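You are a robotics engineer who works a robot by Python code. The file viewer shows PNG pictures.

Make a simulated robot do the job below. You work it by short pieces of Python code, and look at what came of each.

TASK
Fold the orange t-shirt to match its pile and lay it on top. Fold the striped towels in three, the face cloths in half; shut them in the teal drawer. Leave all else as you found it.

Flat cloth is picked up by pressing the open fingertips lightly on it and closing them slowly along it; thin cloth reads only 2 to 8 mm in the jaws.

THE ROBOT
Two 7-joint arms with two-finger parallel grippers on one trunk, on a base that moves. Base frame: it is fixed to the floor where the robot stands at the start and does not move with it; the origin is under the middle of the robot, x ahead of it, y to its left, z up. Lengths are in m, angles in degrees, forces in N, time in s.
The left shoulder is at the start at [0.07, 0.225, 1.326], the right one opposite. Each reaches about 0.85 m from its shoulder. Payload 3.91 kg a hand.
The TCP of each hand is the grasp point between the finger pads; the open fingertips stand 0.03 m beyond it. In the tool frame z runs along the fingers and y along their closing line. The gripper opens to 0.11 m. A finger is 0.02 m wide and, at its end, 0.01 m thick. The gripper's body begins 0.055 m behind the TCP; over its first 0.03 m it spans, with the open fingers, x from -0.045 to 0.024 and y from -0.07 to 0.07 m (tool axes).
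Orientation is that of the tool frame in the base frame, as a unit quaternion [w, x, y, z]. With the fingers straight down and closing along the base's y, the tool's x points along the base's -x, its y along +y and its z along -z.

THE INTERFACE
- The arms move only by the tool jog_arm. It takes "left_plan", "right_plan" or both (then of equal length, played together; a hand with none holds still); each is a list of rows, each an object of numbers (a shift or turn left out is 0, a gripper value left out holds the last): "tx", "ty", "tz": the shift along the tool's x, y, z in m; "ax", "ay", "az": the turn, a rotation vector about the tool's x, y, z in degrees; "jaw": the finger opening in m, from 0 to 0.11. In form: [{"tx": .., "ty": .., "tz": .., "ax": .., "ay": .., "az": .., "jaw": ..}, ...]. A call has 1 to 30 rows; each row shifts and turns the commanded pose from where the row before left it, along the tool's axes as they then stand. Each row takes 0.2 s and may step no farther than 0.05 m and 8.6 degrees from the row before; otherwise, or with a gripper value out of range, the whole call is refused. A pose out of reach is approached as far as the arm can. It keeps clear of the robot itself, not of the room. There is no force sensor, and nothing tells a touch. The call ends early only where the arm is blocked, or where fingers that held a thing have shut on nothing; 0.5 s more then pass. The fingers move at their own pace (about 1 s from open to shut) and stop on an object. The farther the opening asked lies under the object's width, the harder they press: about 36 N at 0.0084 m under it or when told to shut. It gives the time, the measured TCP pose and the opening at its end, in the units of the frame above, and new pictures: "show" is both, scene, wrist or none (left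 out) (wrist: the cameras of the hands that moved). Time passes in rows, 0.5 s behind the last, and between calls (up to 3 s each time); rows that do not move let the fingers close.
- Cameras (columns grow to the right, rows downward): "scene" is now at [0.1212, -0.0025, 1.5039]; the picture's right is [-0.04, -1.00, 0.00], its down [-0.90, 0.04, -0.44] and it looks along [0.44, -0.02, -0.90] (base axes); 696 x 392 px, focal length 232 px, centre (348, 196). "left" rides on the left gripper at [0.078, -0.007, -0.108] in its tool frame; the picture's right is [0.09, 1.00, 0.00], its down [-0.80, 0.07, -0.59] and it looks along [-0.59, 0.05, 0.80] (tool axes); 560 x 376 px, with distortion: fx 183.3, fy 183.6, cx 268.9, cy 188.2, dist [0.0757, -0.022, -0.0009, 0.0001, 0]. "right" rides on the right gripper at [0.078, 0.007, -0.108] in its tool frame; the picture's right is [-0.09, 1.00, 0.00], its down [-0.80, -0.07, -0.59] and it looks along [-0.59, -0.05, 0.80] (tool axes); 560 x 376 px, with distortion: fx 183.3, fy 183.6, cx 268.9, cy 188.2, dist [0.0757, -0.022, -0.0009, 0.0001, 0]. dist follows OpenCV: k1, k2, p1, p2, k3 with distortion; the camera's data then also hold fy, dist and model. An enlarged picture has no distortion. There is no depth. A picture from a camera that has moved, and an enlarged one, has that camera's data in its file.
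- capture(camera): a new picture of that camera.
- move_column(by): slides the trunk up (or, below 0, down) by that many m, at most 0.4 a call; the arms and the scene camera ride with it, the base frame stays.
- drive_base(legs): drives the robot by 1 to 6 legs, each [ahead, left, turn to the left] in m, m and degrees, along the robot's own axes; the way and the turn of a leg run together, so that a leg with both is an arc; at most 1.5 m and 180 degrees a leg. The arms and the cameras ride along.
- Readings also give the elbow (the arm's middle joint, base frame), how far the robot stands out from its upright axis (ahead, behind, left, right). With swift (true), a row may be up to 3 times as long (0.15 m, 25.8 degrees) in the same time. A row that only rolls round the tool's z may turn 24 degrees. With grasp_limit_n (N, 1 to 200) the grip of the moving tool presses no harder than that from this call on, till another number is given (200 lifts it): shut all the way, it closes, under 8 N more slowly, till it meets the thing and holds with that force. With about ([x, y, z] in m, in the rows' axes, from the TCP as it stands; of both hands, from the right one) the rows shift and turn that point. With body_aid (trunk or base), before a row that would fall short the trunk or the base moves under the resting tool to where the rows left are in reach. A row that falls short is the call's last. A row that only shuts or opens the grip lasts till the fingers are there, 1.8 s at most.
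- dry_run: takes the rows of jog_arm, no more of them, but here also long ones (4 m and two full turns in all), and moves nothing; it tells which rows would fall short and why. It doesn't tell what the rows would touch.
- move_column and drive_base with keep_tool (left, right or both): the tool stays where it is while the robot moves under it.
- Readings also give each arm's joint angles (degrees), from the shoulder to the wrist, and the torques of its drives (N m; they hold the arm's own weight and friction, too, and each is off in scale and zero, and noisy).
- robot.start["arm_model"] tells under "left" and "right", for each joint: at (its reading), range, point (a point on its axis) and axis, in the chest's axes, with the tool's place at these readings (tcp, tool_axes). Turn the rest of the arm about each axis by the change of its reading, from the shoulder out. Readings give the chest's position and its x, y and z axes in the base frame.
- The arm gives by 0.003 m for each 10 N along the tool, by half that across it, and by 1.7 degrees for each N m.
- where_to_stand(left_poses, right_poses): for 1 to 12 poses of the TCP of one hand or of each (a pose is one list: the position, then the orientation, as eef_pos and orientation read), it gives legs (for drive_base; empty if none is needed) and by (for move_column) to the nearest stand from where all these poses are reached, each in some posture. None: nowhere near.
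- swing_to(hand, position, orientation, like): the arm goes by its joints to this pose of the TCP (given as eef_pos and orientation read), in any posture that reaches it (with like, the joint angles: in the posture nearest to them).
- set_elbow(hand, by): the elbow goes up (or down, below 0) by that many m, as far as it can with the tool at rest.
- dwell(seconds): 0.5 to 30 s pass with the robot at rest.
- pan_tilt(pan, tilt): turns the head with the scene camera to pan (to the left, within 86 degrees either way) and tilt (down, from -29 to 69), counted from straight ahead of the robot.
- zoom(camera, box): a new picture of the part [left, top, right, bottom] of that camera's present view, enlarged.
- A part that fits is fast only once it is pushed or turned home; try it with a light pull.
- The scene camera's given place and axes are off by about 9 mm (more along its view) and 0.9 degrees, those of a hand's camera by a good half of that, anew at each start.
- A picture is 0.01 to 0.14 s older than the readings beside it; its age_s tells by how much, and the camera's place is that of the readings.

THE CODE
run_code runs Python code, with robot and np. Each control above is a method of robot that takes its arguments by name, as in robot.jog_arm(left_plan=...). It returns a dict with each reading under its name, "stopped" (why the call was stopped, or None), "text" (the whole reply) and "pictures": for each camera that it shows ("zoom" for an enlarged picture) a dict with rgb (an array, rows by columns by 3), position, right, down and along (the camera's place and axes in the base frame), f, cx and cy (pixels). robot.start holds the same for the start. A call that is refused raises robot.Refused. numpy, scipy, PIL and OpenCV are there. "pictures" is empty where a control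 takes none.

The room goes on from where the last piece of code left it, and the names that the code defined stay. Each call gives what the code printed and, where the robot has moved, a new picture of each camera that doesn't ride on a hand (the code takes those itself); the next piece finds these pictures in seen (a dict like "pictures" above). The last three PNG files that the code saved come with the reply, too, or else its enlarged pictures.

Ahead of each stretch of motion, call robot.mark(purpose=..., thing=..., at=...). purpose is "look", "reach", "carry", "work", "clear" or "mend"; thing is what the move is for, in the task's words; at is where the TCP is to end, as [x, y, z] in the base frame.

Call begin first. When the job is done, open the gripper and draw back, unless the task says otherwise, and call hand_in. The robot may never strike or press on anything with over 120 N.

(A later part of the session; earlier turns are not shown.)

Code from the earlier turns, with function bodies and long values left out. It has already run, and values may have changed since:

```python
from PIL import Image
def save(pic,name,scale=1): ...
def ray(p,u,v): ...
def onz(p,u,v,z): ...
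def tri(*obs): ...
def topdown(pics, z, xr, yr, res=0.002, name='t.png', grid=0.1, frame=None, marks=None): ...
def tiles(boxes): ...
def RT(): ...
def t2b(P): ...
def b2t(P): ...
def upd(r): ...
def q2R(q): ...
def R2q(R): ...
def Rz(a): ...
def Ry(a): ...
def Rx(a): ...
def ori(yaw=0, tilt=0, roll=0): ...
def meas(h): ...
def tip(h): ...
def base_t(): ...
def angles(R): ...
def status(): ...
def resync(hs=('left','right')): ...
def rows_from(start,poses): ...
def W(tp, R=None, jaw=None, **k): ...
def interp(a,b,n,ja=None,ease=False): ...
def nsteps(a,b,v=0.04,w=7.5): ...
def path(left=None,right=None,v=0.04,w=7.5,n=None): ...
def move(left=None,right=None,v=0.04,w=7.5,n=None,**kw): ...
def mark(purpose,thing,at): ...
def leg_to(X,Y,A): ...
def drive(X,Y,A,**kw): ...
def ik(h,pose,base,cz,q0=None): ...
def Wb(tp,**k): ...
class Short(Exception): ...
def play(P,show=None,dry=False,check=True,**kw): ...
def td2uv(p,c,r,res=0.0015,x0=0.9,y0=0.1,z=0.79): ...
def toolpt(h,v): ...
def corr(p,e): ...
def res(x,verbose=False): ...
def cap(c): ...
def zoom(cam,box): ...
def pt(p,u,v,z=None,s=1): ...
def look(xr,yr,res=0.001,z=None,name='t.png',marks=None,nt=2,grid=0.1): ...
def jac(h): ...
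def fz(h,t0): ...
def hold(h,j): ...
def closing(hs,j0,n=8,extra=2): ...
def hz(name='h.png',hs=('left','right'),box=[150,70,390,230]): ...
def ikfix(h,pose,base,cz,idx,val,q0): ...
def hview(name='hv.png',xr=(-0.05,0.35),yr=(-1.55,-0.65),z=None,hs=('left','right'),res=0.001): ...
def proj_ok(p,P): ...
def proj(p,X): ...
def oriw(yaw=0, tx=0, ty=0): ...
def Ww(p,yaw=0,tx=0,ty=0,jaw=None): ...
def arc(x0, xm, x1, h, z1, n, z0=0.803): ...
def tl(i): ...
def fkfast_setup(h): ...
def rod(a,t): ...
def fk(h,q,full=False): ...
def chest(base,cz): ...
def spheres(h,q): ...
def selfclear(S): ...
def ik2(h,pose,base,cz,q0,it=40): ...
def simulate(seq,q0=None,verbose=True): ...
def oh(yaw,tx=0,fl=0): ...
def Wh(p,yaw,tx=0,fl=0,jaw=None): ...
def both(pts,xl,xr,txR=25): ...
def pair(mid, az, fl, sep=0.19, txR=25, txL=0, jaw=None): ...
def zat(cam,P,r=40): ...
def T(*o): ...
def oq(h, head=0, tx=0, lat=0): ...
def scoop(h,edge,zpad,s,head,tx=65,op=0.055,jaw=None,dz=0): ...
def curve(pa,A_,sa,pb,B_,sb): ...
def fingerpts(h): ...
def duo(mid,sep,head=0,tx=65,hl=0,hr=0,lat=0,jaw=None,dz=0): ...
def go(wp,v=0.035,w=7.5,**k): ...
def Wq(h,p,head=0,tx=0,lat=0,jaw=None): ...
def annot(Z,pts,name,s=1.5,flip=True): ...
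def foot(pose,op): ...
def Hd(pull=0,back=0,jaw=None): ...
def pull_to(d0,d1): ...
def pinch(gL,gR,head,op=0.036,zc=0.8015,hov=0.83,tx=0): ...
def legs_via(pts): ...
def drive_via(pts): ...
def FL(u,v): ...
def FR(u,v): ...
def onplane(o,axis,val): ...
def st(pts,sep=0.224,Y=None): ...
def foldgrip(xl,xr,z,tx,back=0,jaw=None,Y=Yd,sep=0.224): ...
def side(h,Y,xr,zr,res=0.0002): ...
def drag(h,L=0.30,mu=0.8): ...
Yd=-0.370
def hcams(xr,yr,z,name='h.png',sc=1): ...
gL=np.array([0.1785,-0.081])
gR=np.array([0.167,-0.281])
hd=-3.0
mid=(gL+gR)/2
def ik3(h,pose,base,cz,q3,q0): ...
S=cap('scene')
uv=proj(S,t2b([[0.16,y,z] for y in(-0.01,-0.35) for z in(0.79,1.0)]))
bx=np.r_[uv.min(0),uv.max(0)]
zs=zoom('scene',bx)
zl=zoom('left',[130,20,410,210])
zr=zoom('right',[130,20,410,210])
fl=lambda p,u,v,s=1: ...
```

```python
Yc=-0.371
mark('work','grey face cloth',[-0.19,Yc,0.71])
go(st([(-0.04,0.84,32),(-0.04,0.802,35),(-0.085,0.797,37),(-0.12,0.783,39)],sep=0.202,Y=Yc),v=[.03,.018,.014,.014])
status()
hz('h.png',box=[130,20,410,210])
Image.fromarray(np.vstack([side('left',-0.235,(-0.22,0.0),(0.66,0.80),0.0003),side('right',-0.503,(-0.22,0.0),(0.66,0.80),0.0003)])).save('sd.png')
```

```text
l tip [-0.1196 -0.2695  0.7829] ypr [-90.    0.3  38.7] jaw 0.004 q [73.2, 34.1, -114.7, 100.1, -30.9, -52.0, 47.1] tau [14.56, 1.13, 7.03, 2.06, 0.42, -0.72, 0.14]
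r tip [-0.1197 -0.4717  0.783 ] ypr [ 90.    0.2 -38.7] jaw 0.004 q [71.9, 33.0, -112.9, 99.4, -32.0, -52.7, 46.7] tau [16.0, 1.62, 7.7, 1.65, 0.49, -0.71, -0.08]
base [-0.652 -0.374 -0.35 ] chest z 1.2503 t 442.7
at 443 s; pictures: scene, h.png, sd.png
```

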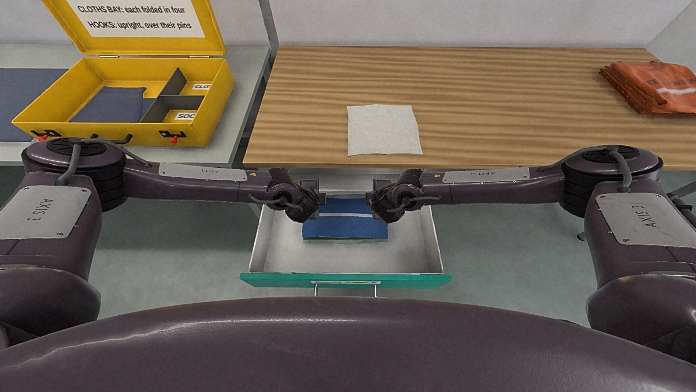

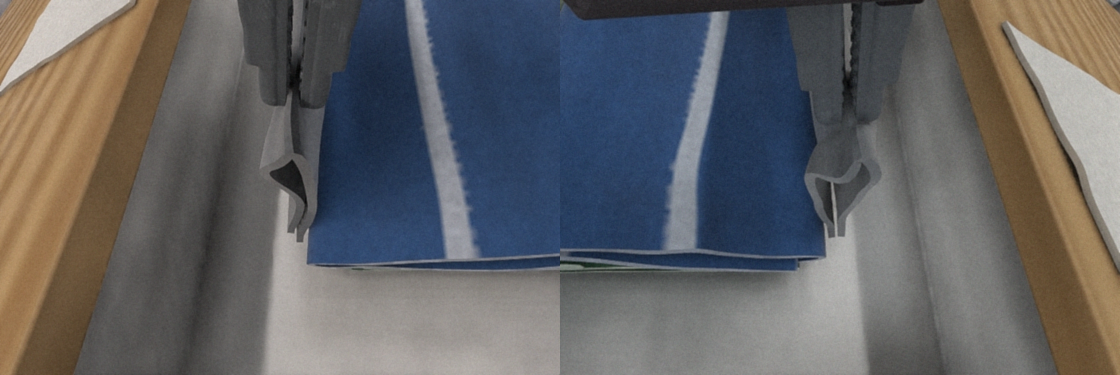

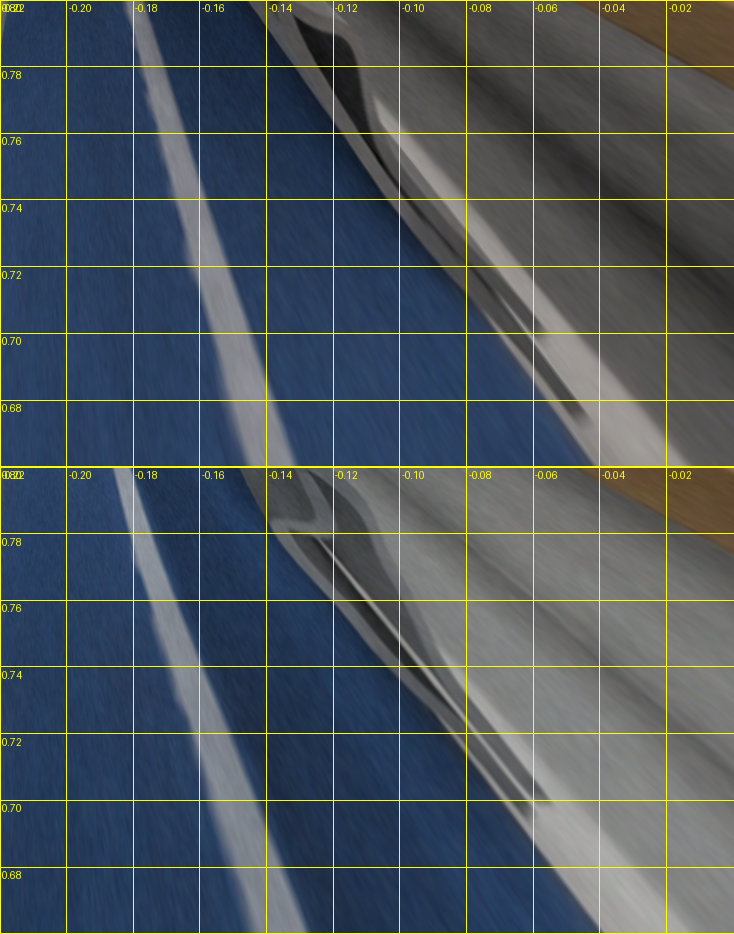

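```python
go(st([(-0.156,0.762,41),(-0.183,0.736,42),(-0.194,0.714,42)],sep=0.202,Y=Yc),v=[.014,.014,.012])
hz('h0.png',box=[130,20,410,210])
mark('clear','grey face cloth',[-0.22,Yc,0.78])
play({h:[hold(h,0.02)]*2 for h in('left','right')},check=False)
go([duo((-0.218,Yc,0.738),0.202,0,38,jaw=0.026),duo((-0.222,Yc,0.79),0.202,0,28,jaw=0.036)],v=[0.014,0.03])
status()
zs=zoom('scene',[285,180,405,250]);Image.fromarray(zs['rgb']).resize((zs['rgb'].shape[1]*2,zs['rgb'].shape[0]*2),Image.LANCZOS).save('z.png')
hcams((-0.24,-0.05),(-0.2,-0.54),(0.68,0.72),sc=1.3)
```

```text
l tip [-0.2219 -0.2698  0.79  ] ypr [-89.8   0.3  27.9] jaw 0.036 q [62.9, 39.5, -101.6, 112.3, -53.0, -55.5, 58.0] tau [12.01, 0.66, 6.68, 3.88, 0.35, -0.44, 0.16]
r tip [-0.2218 -0.4722  0.7901] ypr [ 90.3   0.2 -27.9] jaw 0.036 q [61.3, 38.4, -99.7, 111.6, -53.9, -56.2, 57.2] tau [12.47, 0.31, 7.19, 3.35, 0.29, -0.5, -0.03]
base [-0.652 -0.374 -0.35 ] chest z 1.2568 t 447.8
at 448 s; pictures: scene, h0.png, z.png, h.png
```

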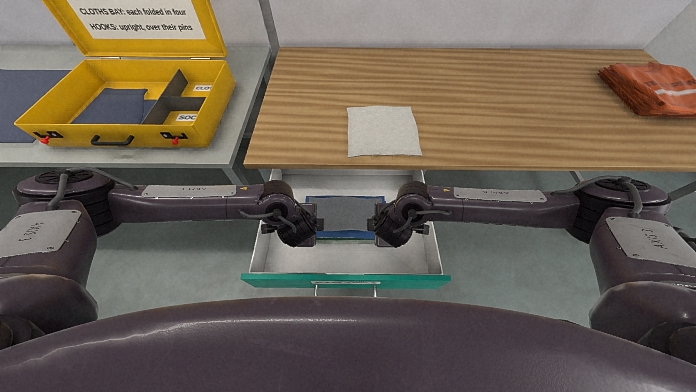

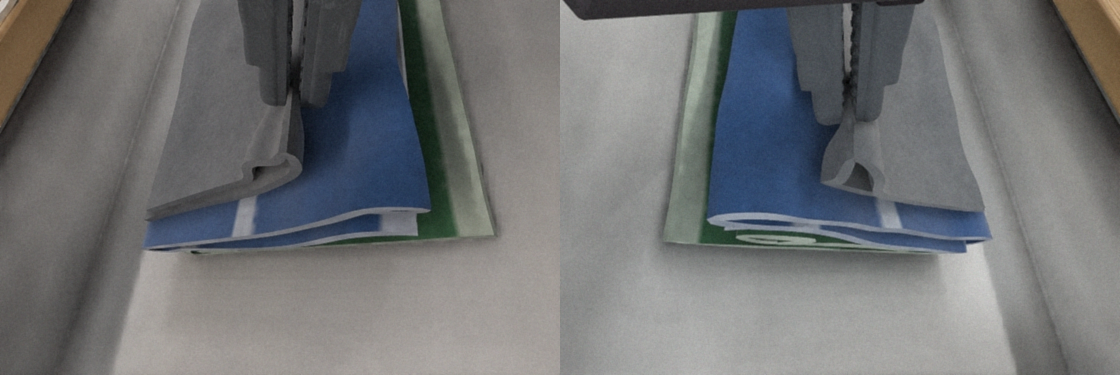

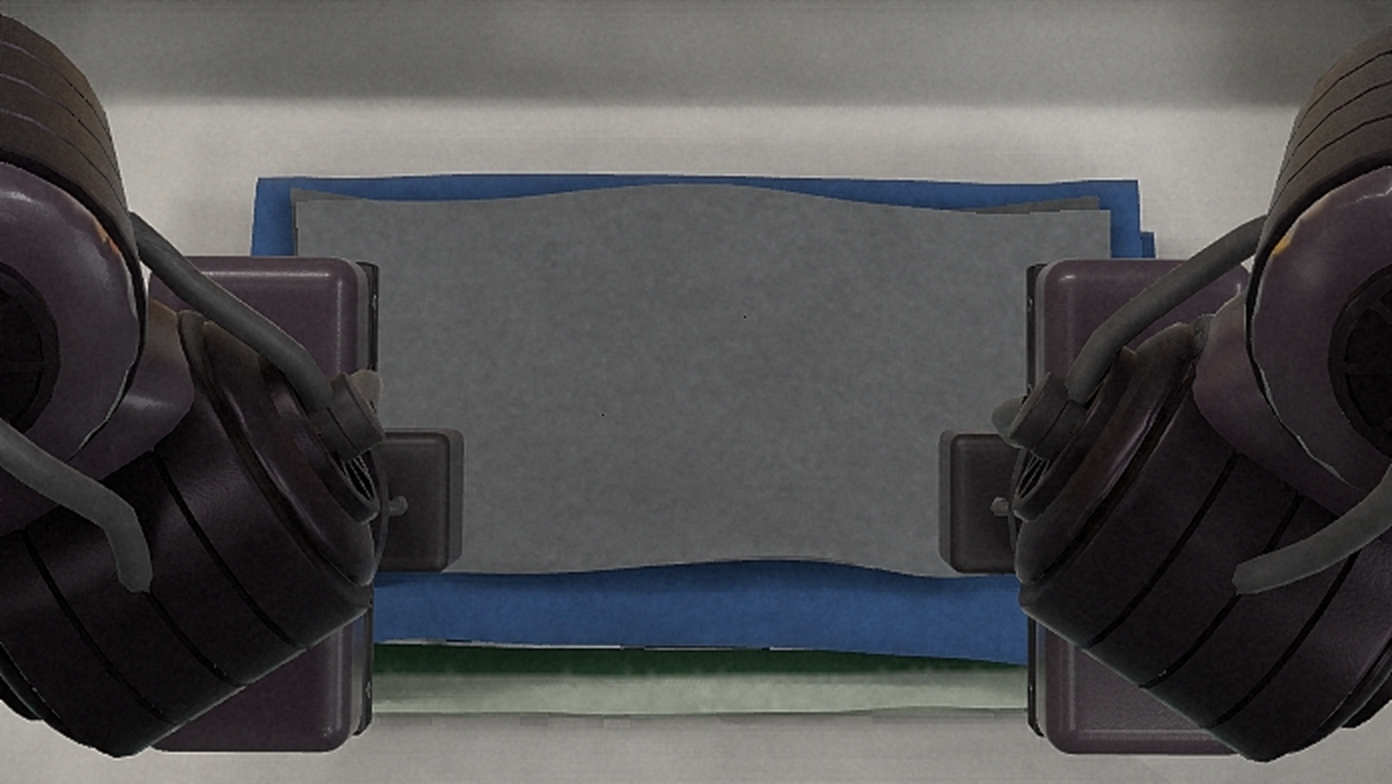

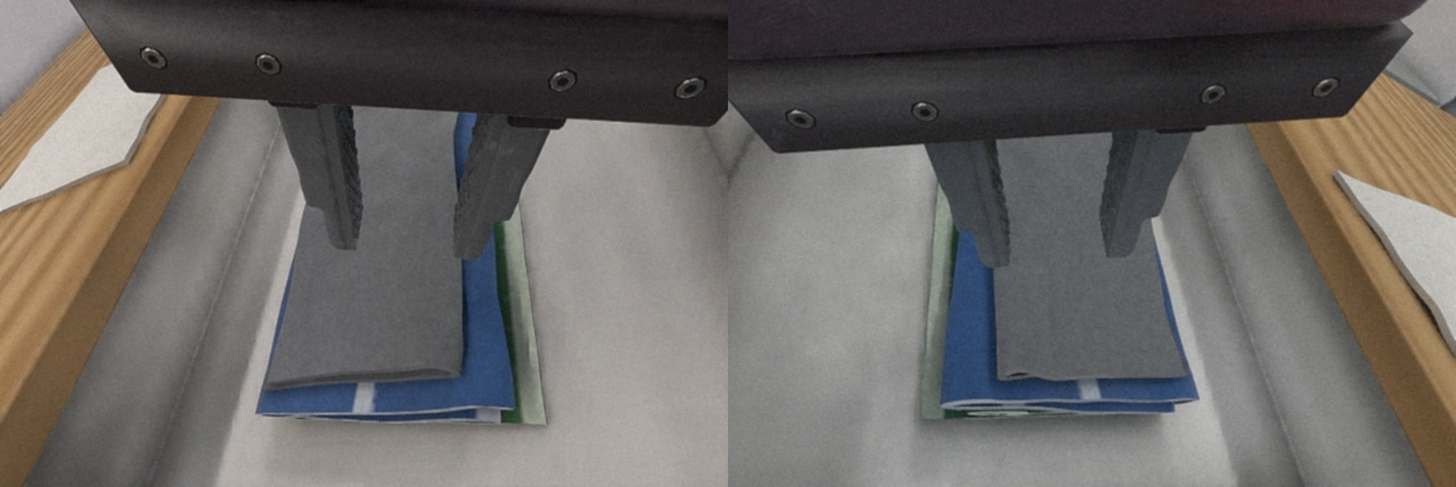

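```python
gL=np.array([0.172,-0.411]);gR=np.array([0.178,-0.611]);hd=1.7;mid=(gL+gR)/2
mark('reach','white face cloth',[*mid,0.8015])
go([duo((-0.16,Yc,0.85),0.2,0,18),duo((-0.067,-0.377,0.865),0.2,-0.35,6)],v=0.04)
drive(-0.443,-0.529,1.7)
status()
hview(xr=(0.0,0.36),yr=(-0.72,-0.30),z=0.804,res=0.0008)
_=look((-0.30,0.38),(-0.75,-0.15),res=0.0008,grid=0.05)
```

```text
base [-0.44  -0.527  1.95 ]
l tip [ 0.1395 -0.4096  0.865 ] ypr [-88.2   0.    6. ] jaw 0.036 q [81.5, 19.0, -94.7, 66.7, -75.7, -9.0, 47.0] tau [19.47, 0.53, 7.42, 0.55, 0.05, -0.14, 0.16]
r tip [ 0.1448 -0.6103  0.865 ] ypr [91.4 -0.  -6.1] jaw 0.036 q [82.0, 19.5, -95.7, 67.6, -75.1, -8.6, 48.1] tau [20.56, 0.43, 8.16, 0.46, 0.07, -0.22, -0.03]
base [-0.44  -0.527  1.95 ] chest z 1.2572 t 453.0
at 453 s; pictures: scene, hv.png, t.png
```

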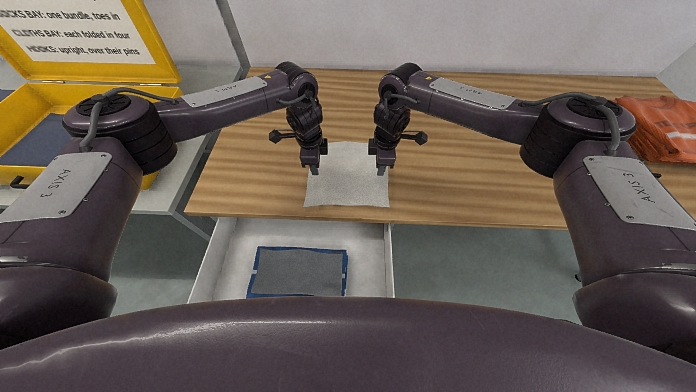

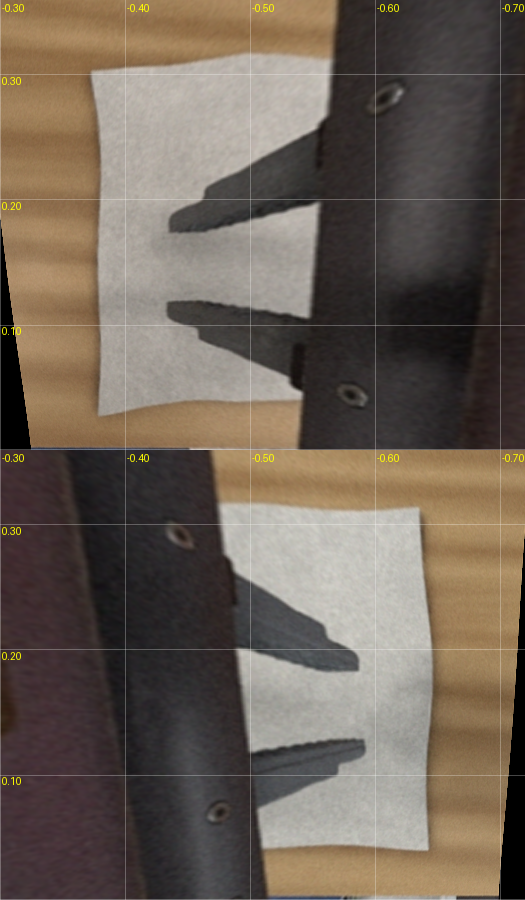

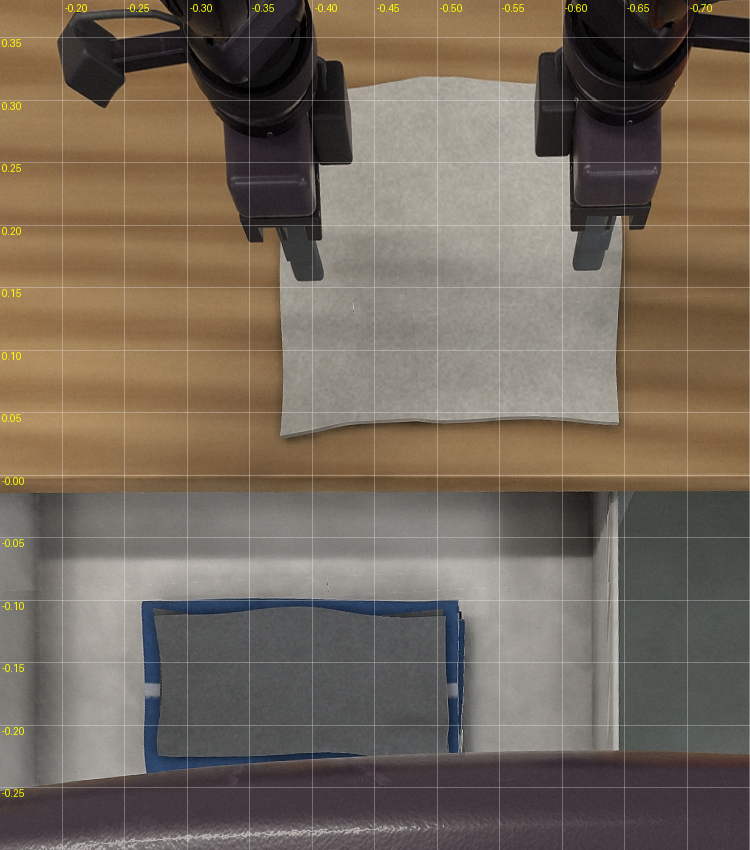

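```python
gL=np.array([0.169,-0.412]);gR=np.array([0.175,-0.612]);mid=(gL+gR)/2
pinch(gL,gR,hd)
hz('h.png',box=[150,70,390,230])
```

```text
touch [ 0.1711 -0.4123  0.8041] [ 0.1765 -0.6113  0.8039]
l tip [ 0.1713 -0.4123  0.8042] ypr [-88.5  -0.    0. ] jaw 0.0063 q [77.6, -0.2, -105.2, 28.7, -71.5, 6.8, 31.4] tau [17.35, -0.49, 2.93, -0.48, -0.29, 0.08, 0.14]
r tip [ 0.1766 -0.6112  0.8038] ypr [91.9  0.3 -0. ] jaw 0.0063 q [78.1, 2.2, -106.0, 32.3, -70.6, 7.2, 32.9] tau [19.34, 0.23, 3.4, -1.41, 0.14, -0.28, -0.05]
base [-0.44  -0.527  1.95 ] chest z 1.2572 t 460.7
at 461 s; pictures: scene, h.png
```

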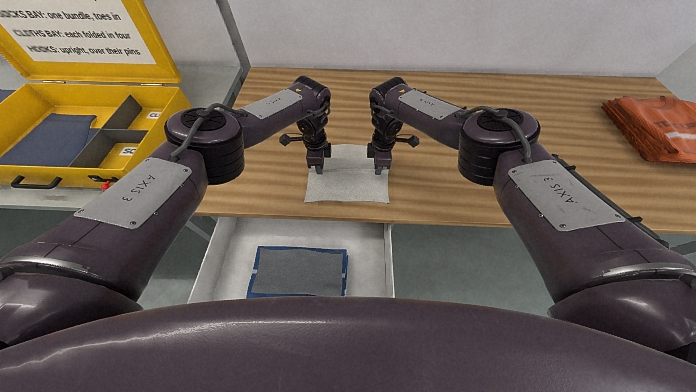

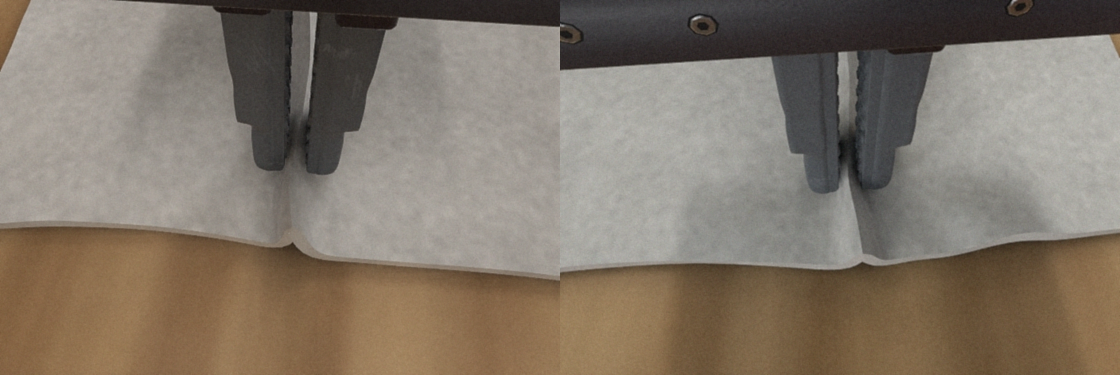

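```python
mark('carry','white face cloth',[0.157,mid[1],0.955])
go([duo((mid[0],mid[1],0.83),0.2,hd,2),duo((mid[0]-0.003,mid[1],0.89),0.2015,hd,10),duo((mid[0]-0.015,mid[1],0.955),0.202,hd,24)],v=[0.012,0.025,0.025])
status()
hz('h.png',box=[130,20,410,210])
S=cap('scene');uv=proj(S,t2b([[0.16,y,z] for y in(-0.34,-0.68) for z in(0.79,1.0)]));bx=np.r_[uv.min(0),uv.max(0)]
zs=zoom('scene',bx);Image.fromarray(zs['rgb']).resize((zs['rgb'].shape[1]*2,zs['rgb'].shape[0]*2),Image.LANCZOS).save('z.png')
```

```text
l tip [ 0.154  -0.4112  0.955 ] ypr [-88.3   0.3  23.7] jaw 0.004 q [90.3, 28.6, -95.3, 89.7, -72.3, -20.4, 58.7] tau [17.45, 0.87, 8.15, -0.76, -0.21, -0.57, 0.09]
r tip [ 0.16   -0.6123  0.9555] ypr [ 91.9   0.3 -23.9] jaw 0.004 q [90.8, 29.7, -96.0, 90.6, -71.9, -20.3, 58.7] tau [18.73, 1.76, 8.43, -0.68, -0.01, -0.82, -0.02]
base [-0.44  -0.527  1.95 ] chest z 1.2584 t 463.1
at 464 s; pictures: scene, h.png, z.png
```

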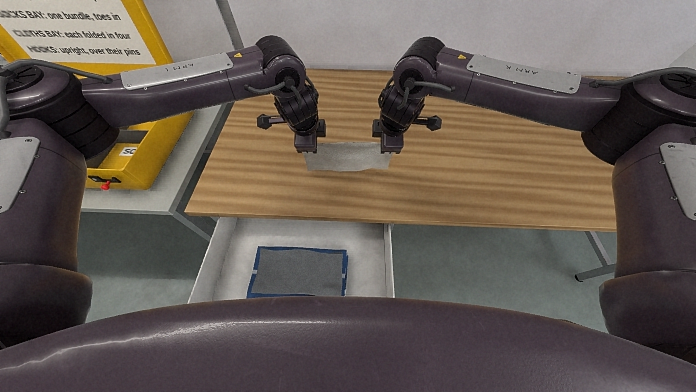

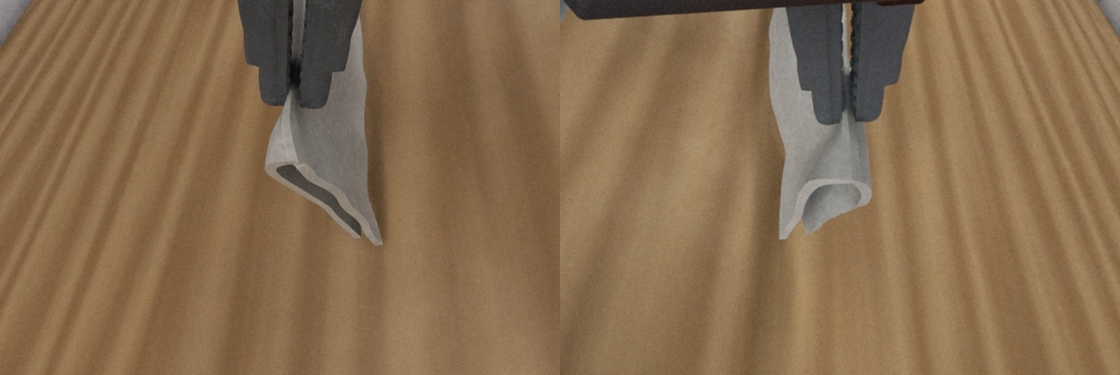

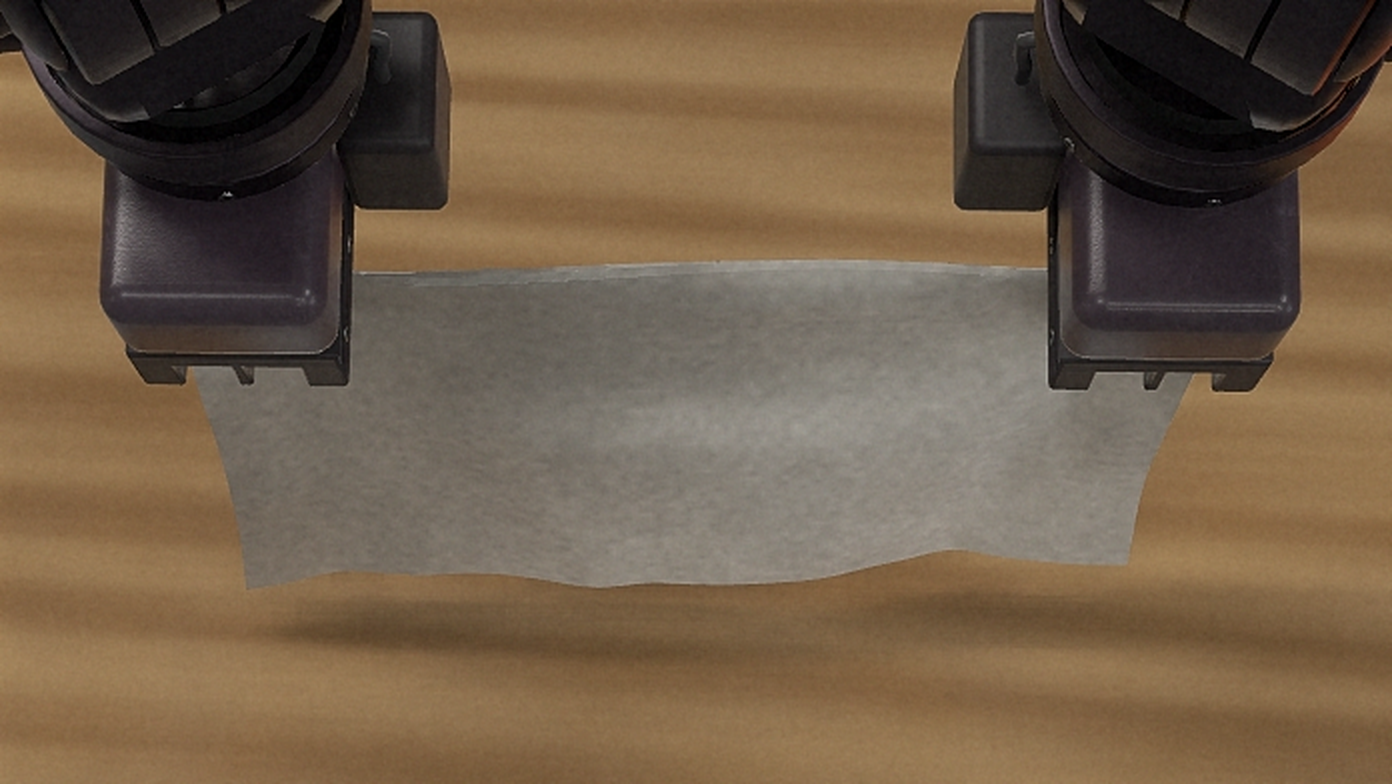

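```python
zl=zoom('left',[130,20,410,210]);zr=zoom('right',[130,20,410,210])
print('near L',T(fl(zl,381,245),(zs,246,589,2)))
print('near R',T(fl(zr,220,239),(zs,1128,564,2)))
mark('carry','white face cloth',[-0.06,Yd,0.955])
drive(-0.655,-0.372,0)
status()
_=look((-0.30,0.0),(-0.60,-0.15),z=0.70,grid=0.05,res=0.0006)
```

```text
near L (array([ 0.1439, -0.376 ,  0.8355]), [0.001, 0.001])
near R (array([ 0.17  , -0.6404,  0.8317]), [0.0012, 0.0012])
base [-0.657 -0.371 -0.15 ]
l tip [-0.0557 -0.2765  0.9557] ypr [-90.2   0.4  23.9] jaw 0.004 q [90.3, 28.8, -95.3, 89.9, -72.3, -20.5, 58.8] tau [17.46, 0.88, 7.93, -0.7, -0.07, -0.66, 0.05]
r tip [-0.0565 -0.478   0.9559] ypr [ 89.9   0.2 -23.9] jaw 0.004 q [90.8, 29.7, -96.0, 90.6, -71.9, -20.2, 58.7] tau [18.45, 1.09, 8.38, -1.25, -0.07, -0.67, -0.08]
base [-0.657 -0.371 -0.15 ] chest z 1.2584 t 467.8
at 468 s; pictures: scene, t.png
```

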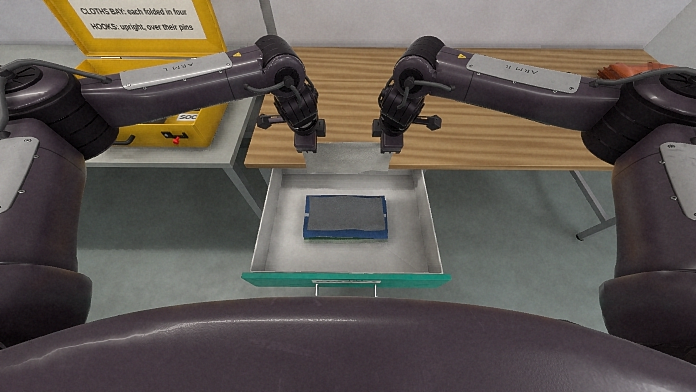

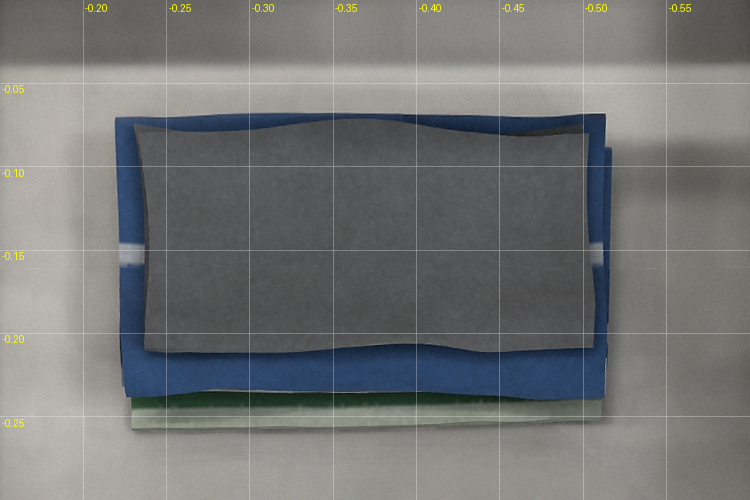

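```python
Yc=-0.374
mark('work','white face cloth',[-0.193,Yc,0.727])
go(st([(-0.042,0.845,32),(-0.043,0.808,35),(-0.085,0.803,37),(-0.12,0.789,39),(-0.155,0.769,41)],sep=0.202,Y=Yc),v=[.03,.018,.014,.014,.014])
status()
hz('h.png',box=[130,20,410,210])
Image.fromarray(np.vstack([side('left',-0.237,(-0.25,-0.02),(0.66,0.80),0.0003),side('right',-0.504,(-0.25,-0.02),(0.66,0.80),0.0003)])).save('sd.png')
zs=zoom('scene',[285,180,405,250]);Image.fromarray(zs['rgb']).resize((zs['rgb'].shape[1]*2,zs['rgb'].shape[0]*2),Image.LANCZOS).save('z.png')
```

```text
l tip [-0.1558 -0.2733  0.769 ] ypr [-89.9   0.1  41. ] jaw 0.004 q [72.5, 31.6, -122.5, 101.9, -22.0, -58.0, 46.9] tau [14.34, 1.98, 6.4, 1.95, 0.35, -0.76, 0.12]
r tip [-0.1556 -0.4748  0.7693] ypr [ 90.2   0.2 -40.8] jaw 0.004 q [72.5, 32.0, -122.2, 102.0, -21.7, -57.3, 45.9] tau [14.81, 1.17, 6.94, 1.36, 0.45, -0.78, -0.04]
base [-0.657 -0.371 -0.15 ] chest z 1.2591 t 472.3
at 474 s; pictures: scene, h.png, sd.png, z.png
```

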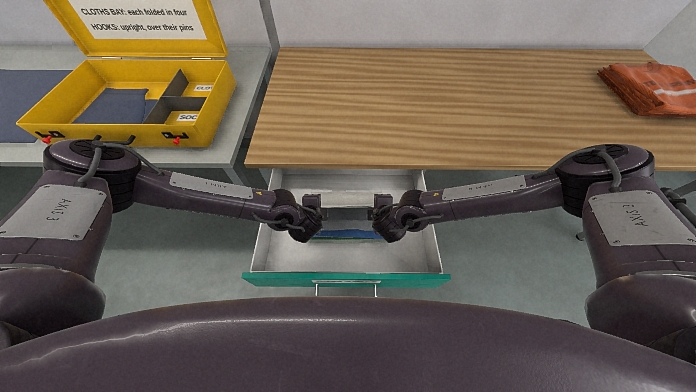

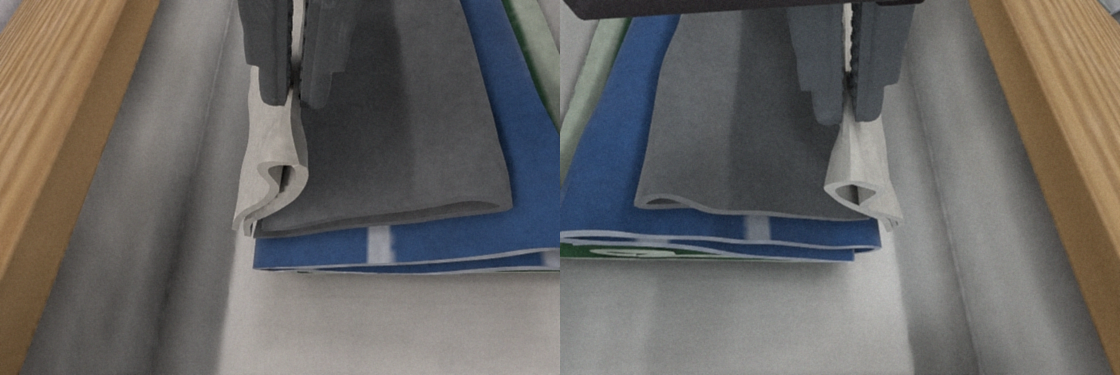

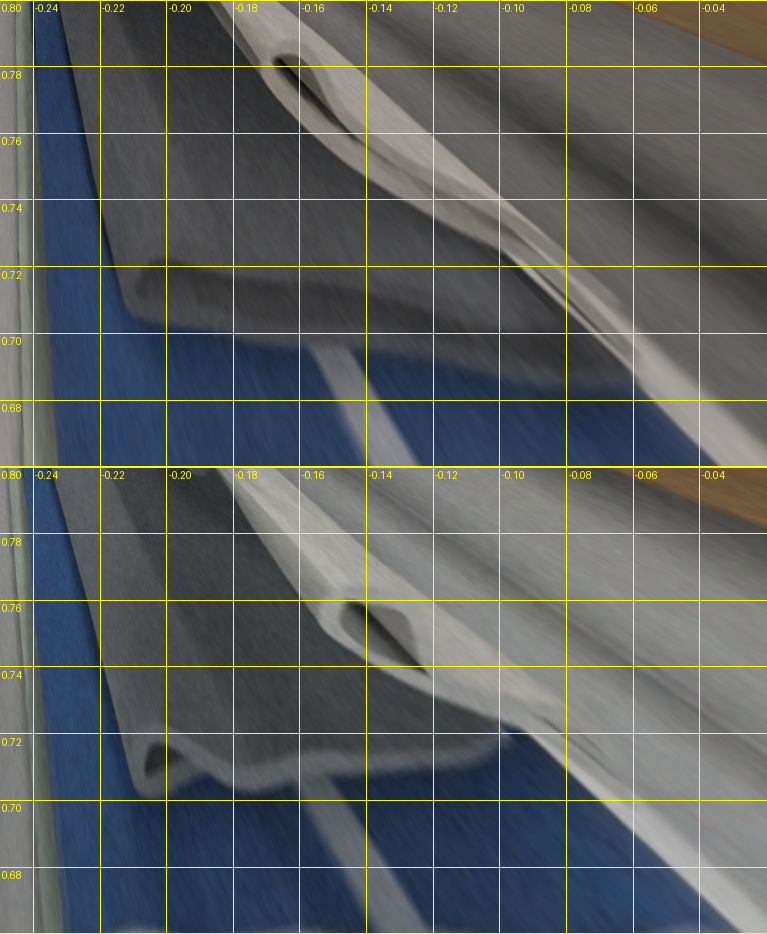

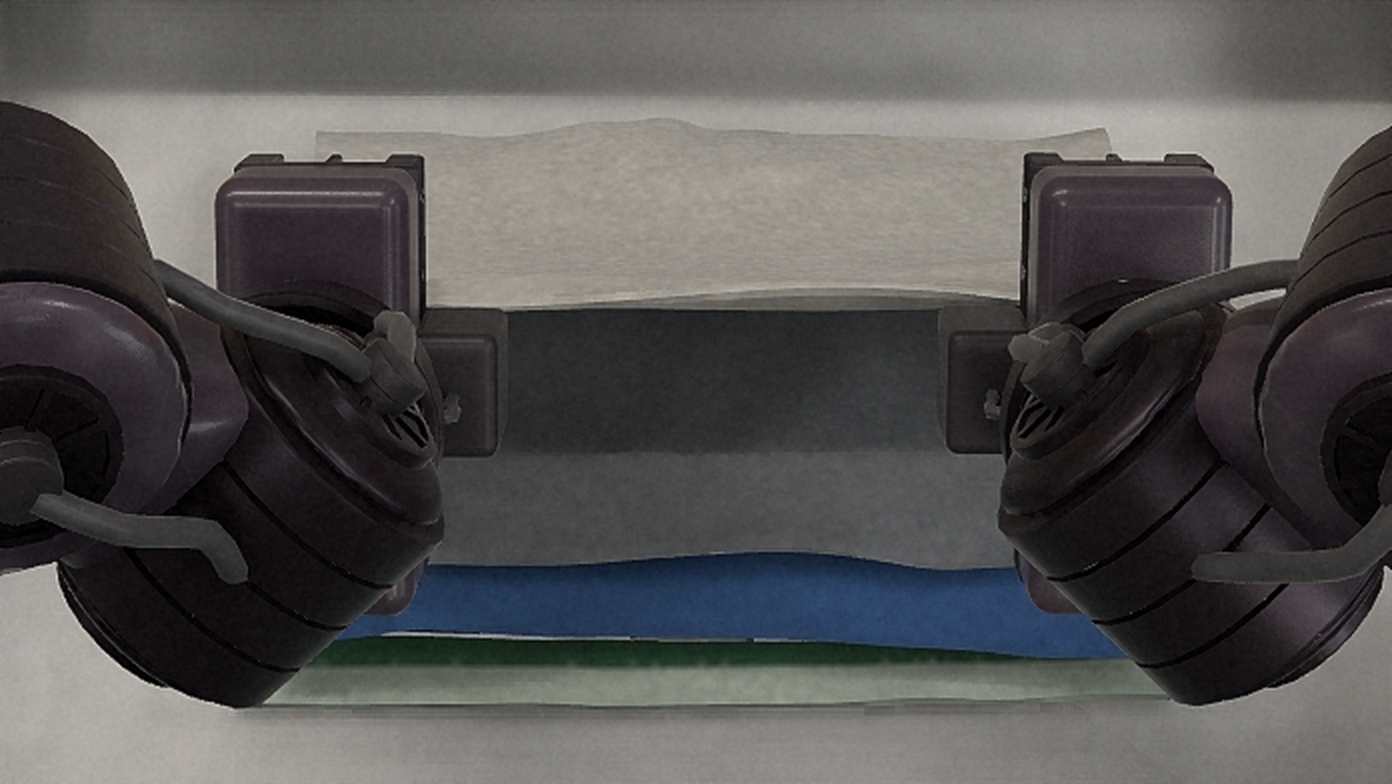

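```python
ims=[]
for h,Y in(('left',-0.24),('right',-0.503)):
    c=cap(h);uv=proj(c,t2b([[-0.085,Y,0.70]]))[0]
    ims.append(zoom(h,[uv[0]-45,uv[1]-28,uv[0]+45,uv[1]+32])['rgb'][::-1,::-1])
im=np.hstack(ims);Image.fromarray(im).resize((int(im.shape[1]*1.3),int(im.shape[0]*1.3)),Image.LANCZOS).save('h.png')
```

```text
at 474 s; pictures: h.png
```

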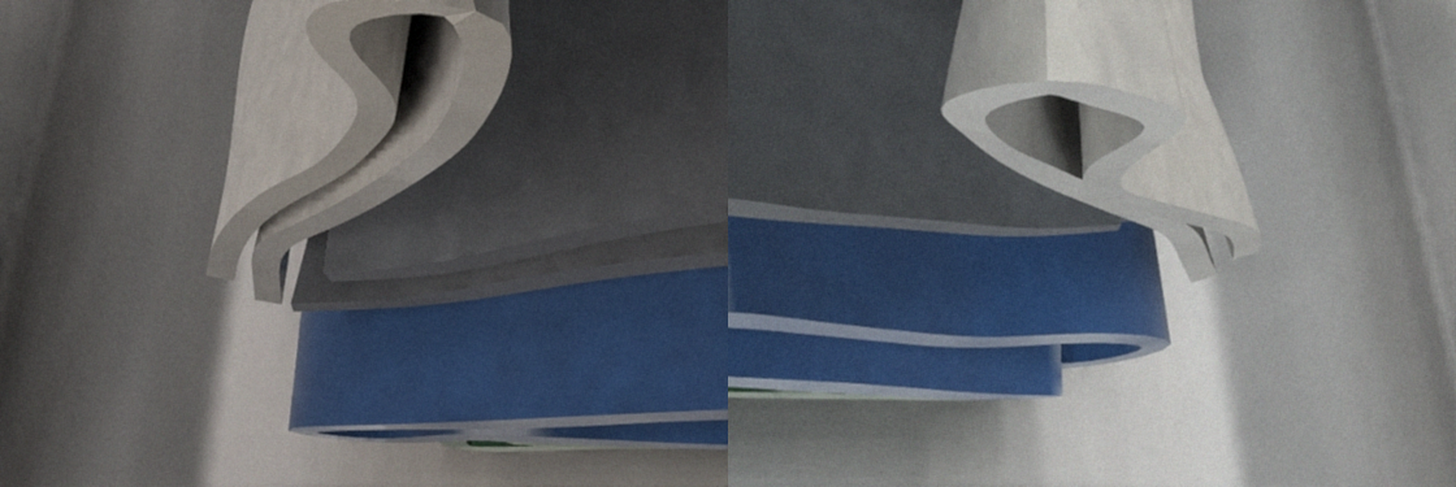

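```python
go(st([(-0.184,0.748,42),(-0.197,0.732,42)],sep=0.202,Y=Yc),v=[.012,.01])
hz('h0.png',box=[130,20,410,210])
mark('clear','white face cloth',[-0.24,Yc,0.80])
play({h:[hold(h,0.02)]*2 for h in('left','right')},check=False)
go([duo((-0.221,Yc,0.756),0.202,0,38,jaw=0.026),duo((-0.245,Yc,0.81),0.21,0,30,jaw=0.036)],v=[0.014,0.03])
status()
zs=zoom('scene',[285,180,405,250]);Image.fromarray(zs['rgb']).resize((zs['rgb'].shape[1]*2,zs['rgb'].shape[0]*2),Image.LANCZOS).save('z.png')
hcams((-0.24,-0.05),(-0.2,-0.54),(0.68,0.72),sc=1.3)
```

```text
l tip [-0.2447 -0.2688  0.8102] ypr [-89.8   0.2  30.1] jaw 0.036 q [61.3, 40.8, -99.6, 118.0, -58.0, -60.7, 62.6] tau [11.3, 0.68, 6.26, 4.1, 0.25, -0.51, 0.15]
r tip [-0.2453 -0.4798  0.81  ] ypr [ 90.   -0.1 -30.2] jaw 0.036 q [62.5, 40.8, -101.0, 118.1, -57.1, -60.4, 62.4] tau [12.8, 1.2, 6.73, 3.87, 0.44, -0.57, -0.12]
base [-0.657 -0.371 -0.15 ] chest z 1.2575 t 478.9
at 479 s; pictures: scene, h0.png, z.png, h.png
```

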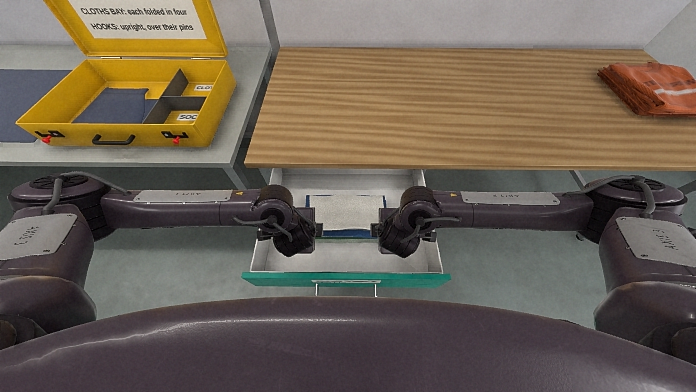

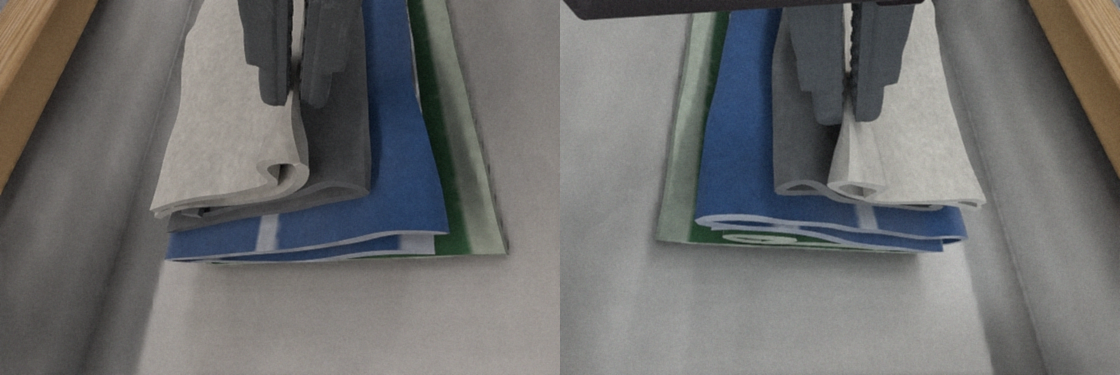

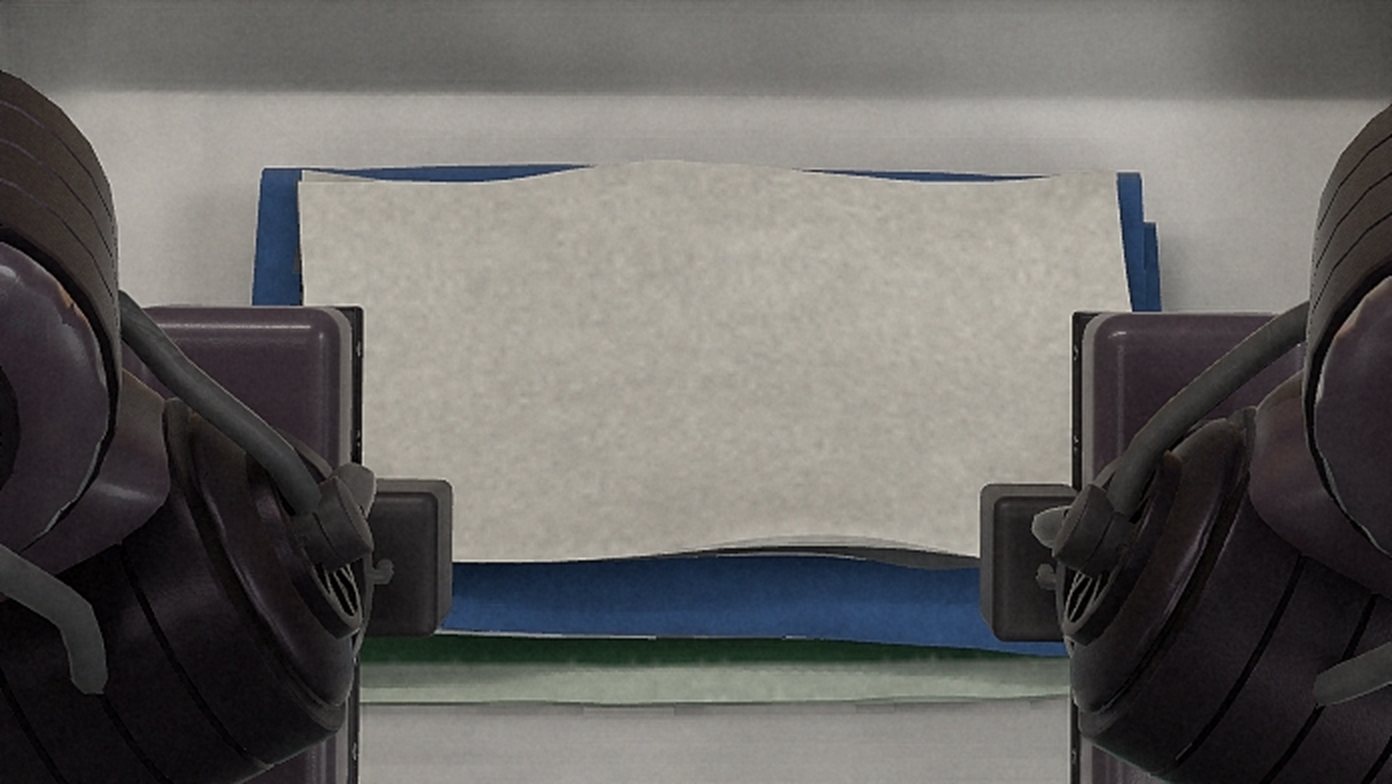

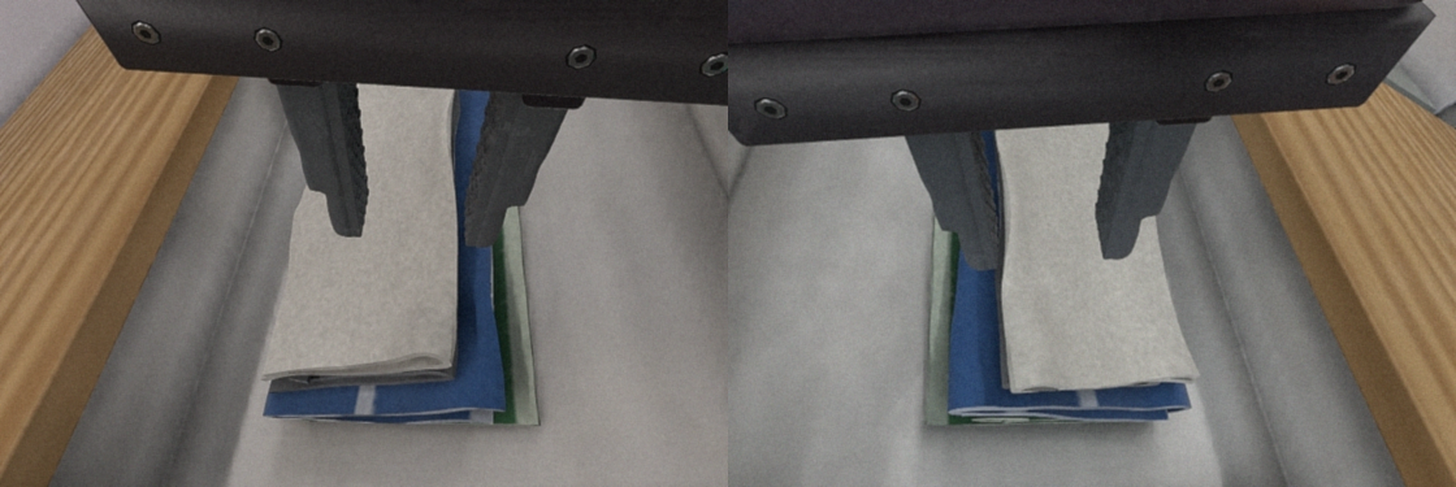

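```python
ims=[]
for h,Y in(('left',-0.236),('right',-0.505)):
    c=cap(h);uv=proj(c,t2b([[-0.13,Y,0.70]]))[0]
    z=zoom(h,[uv[0]-52,uv[1]-30,uv[0]+52,uv[1]+40]);globals()['z'+h[0]]=z;ims.append(z['rgb'][::-1,::-1])
im=np.vstack(ims).astype(float)/255;im=(im**0.7*255).astype(np.uint8)
Image.fromarray(im).resize((int(im.shape[1]*2.4),int(im.shape[0]*2.4)),Image.LANCZOS).save('h.png')
Image.fromarray(np.vstack([side('left',-0.237,(-0.26,-0.03),(0.65,0.76),0.0002),side('right',-0.504,(-0.26,-0.03),(0.65,0.76),0.0002)])).save('sd.png')
```

```text
at 479 s; pictures: h.png, sd.png
```

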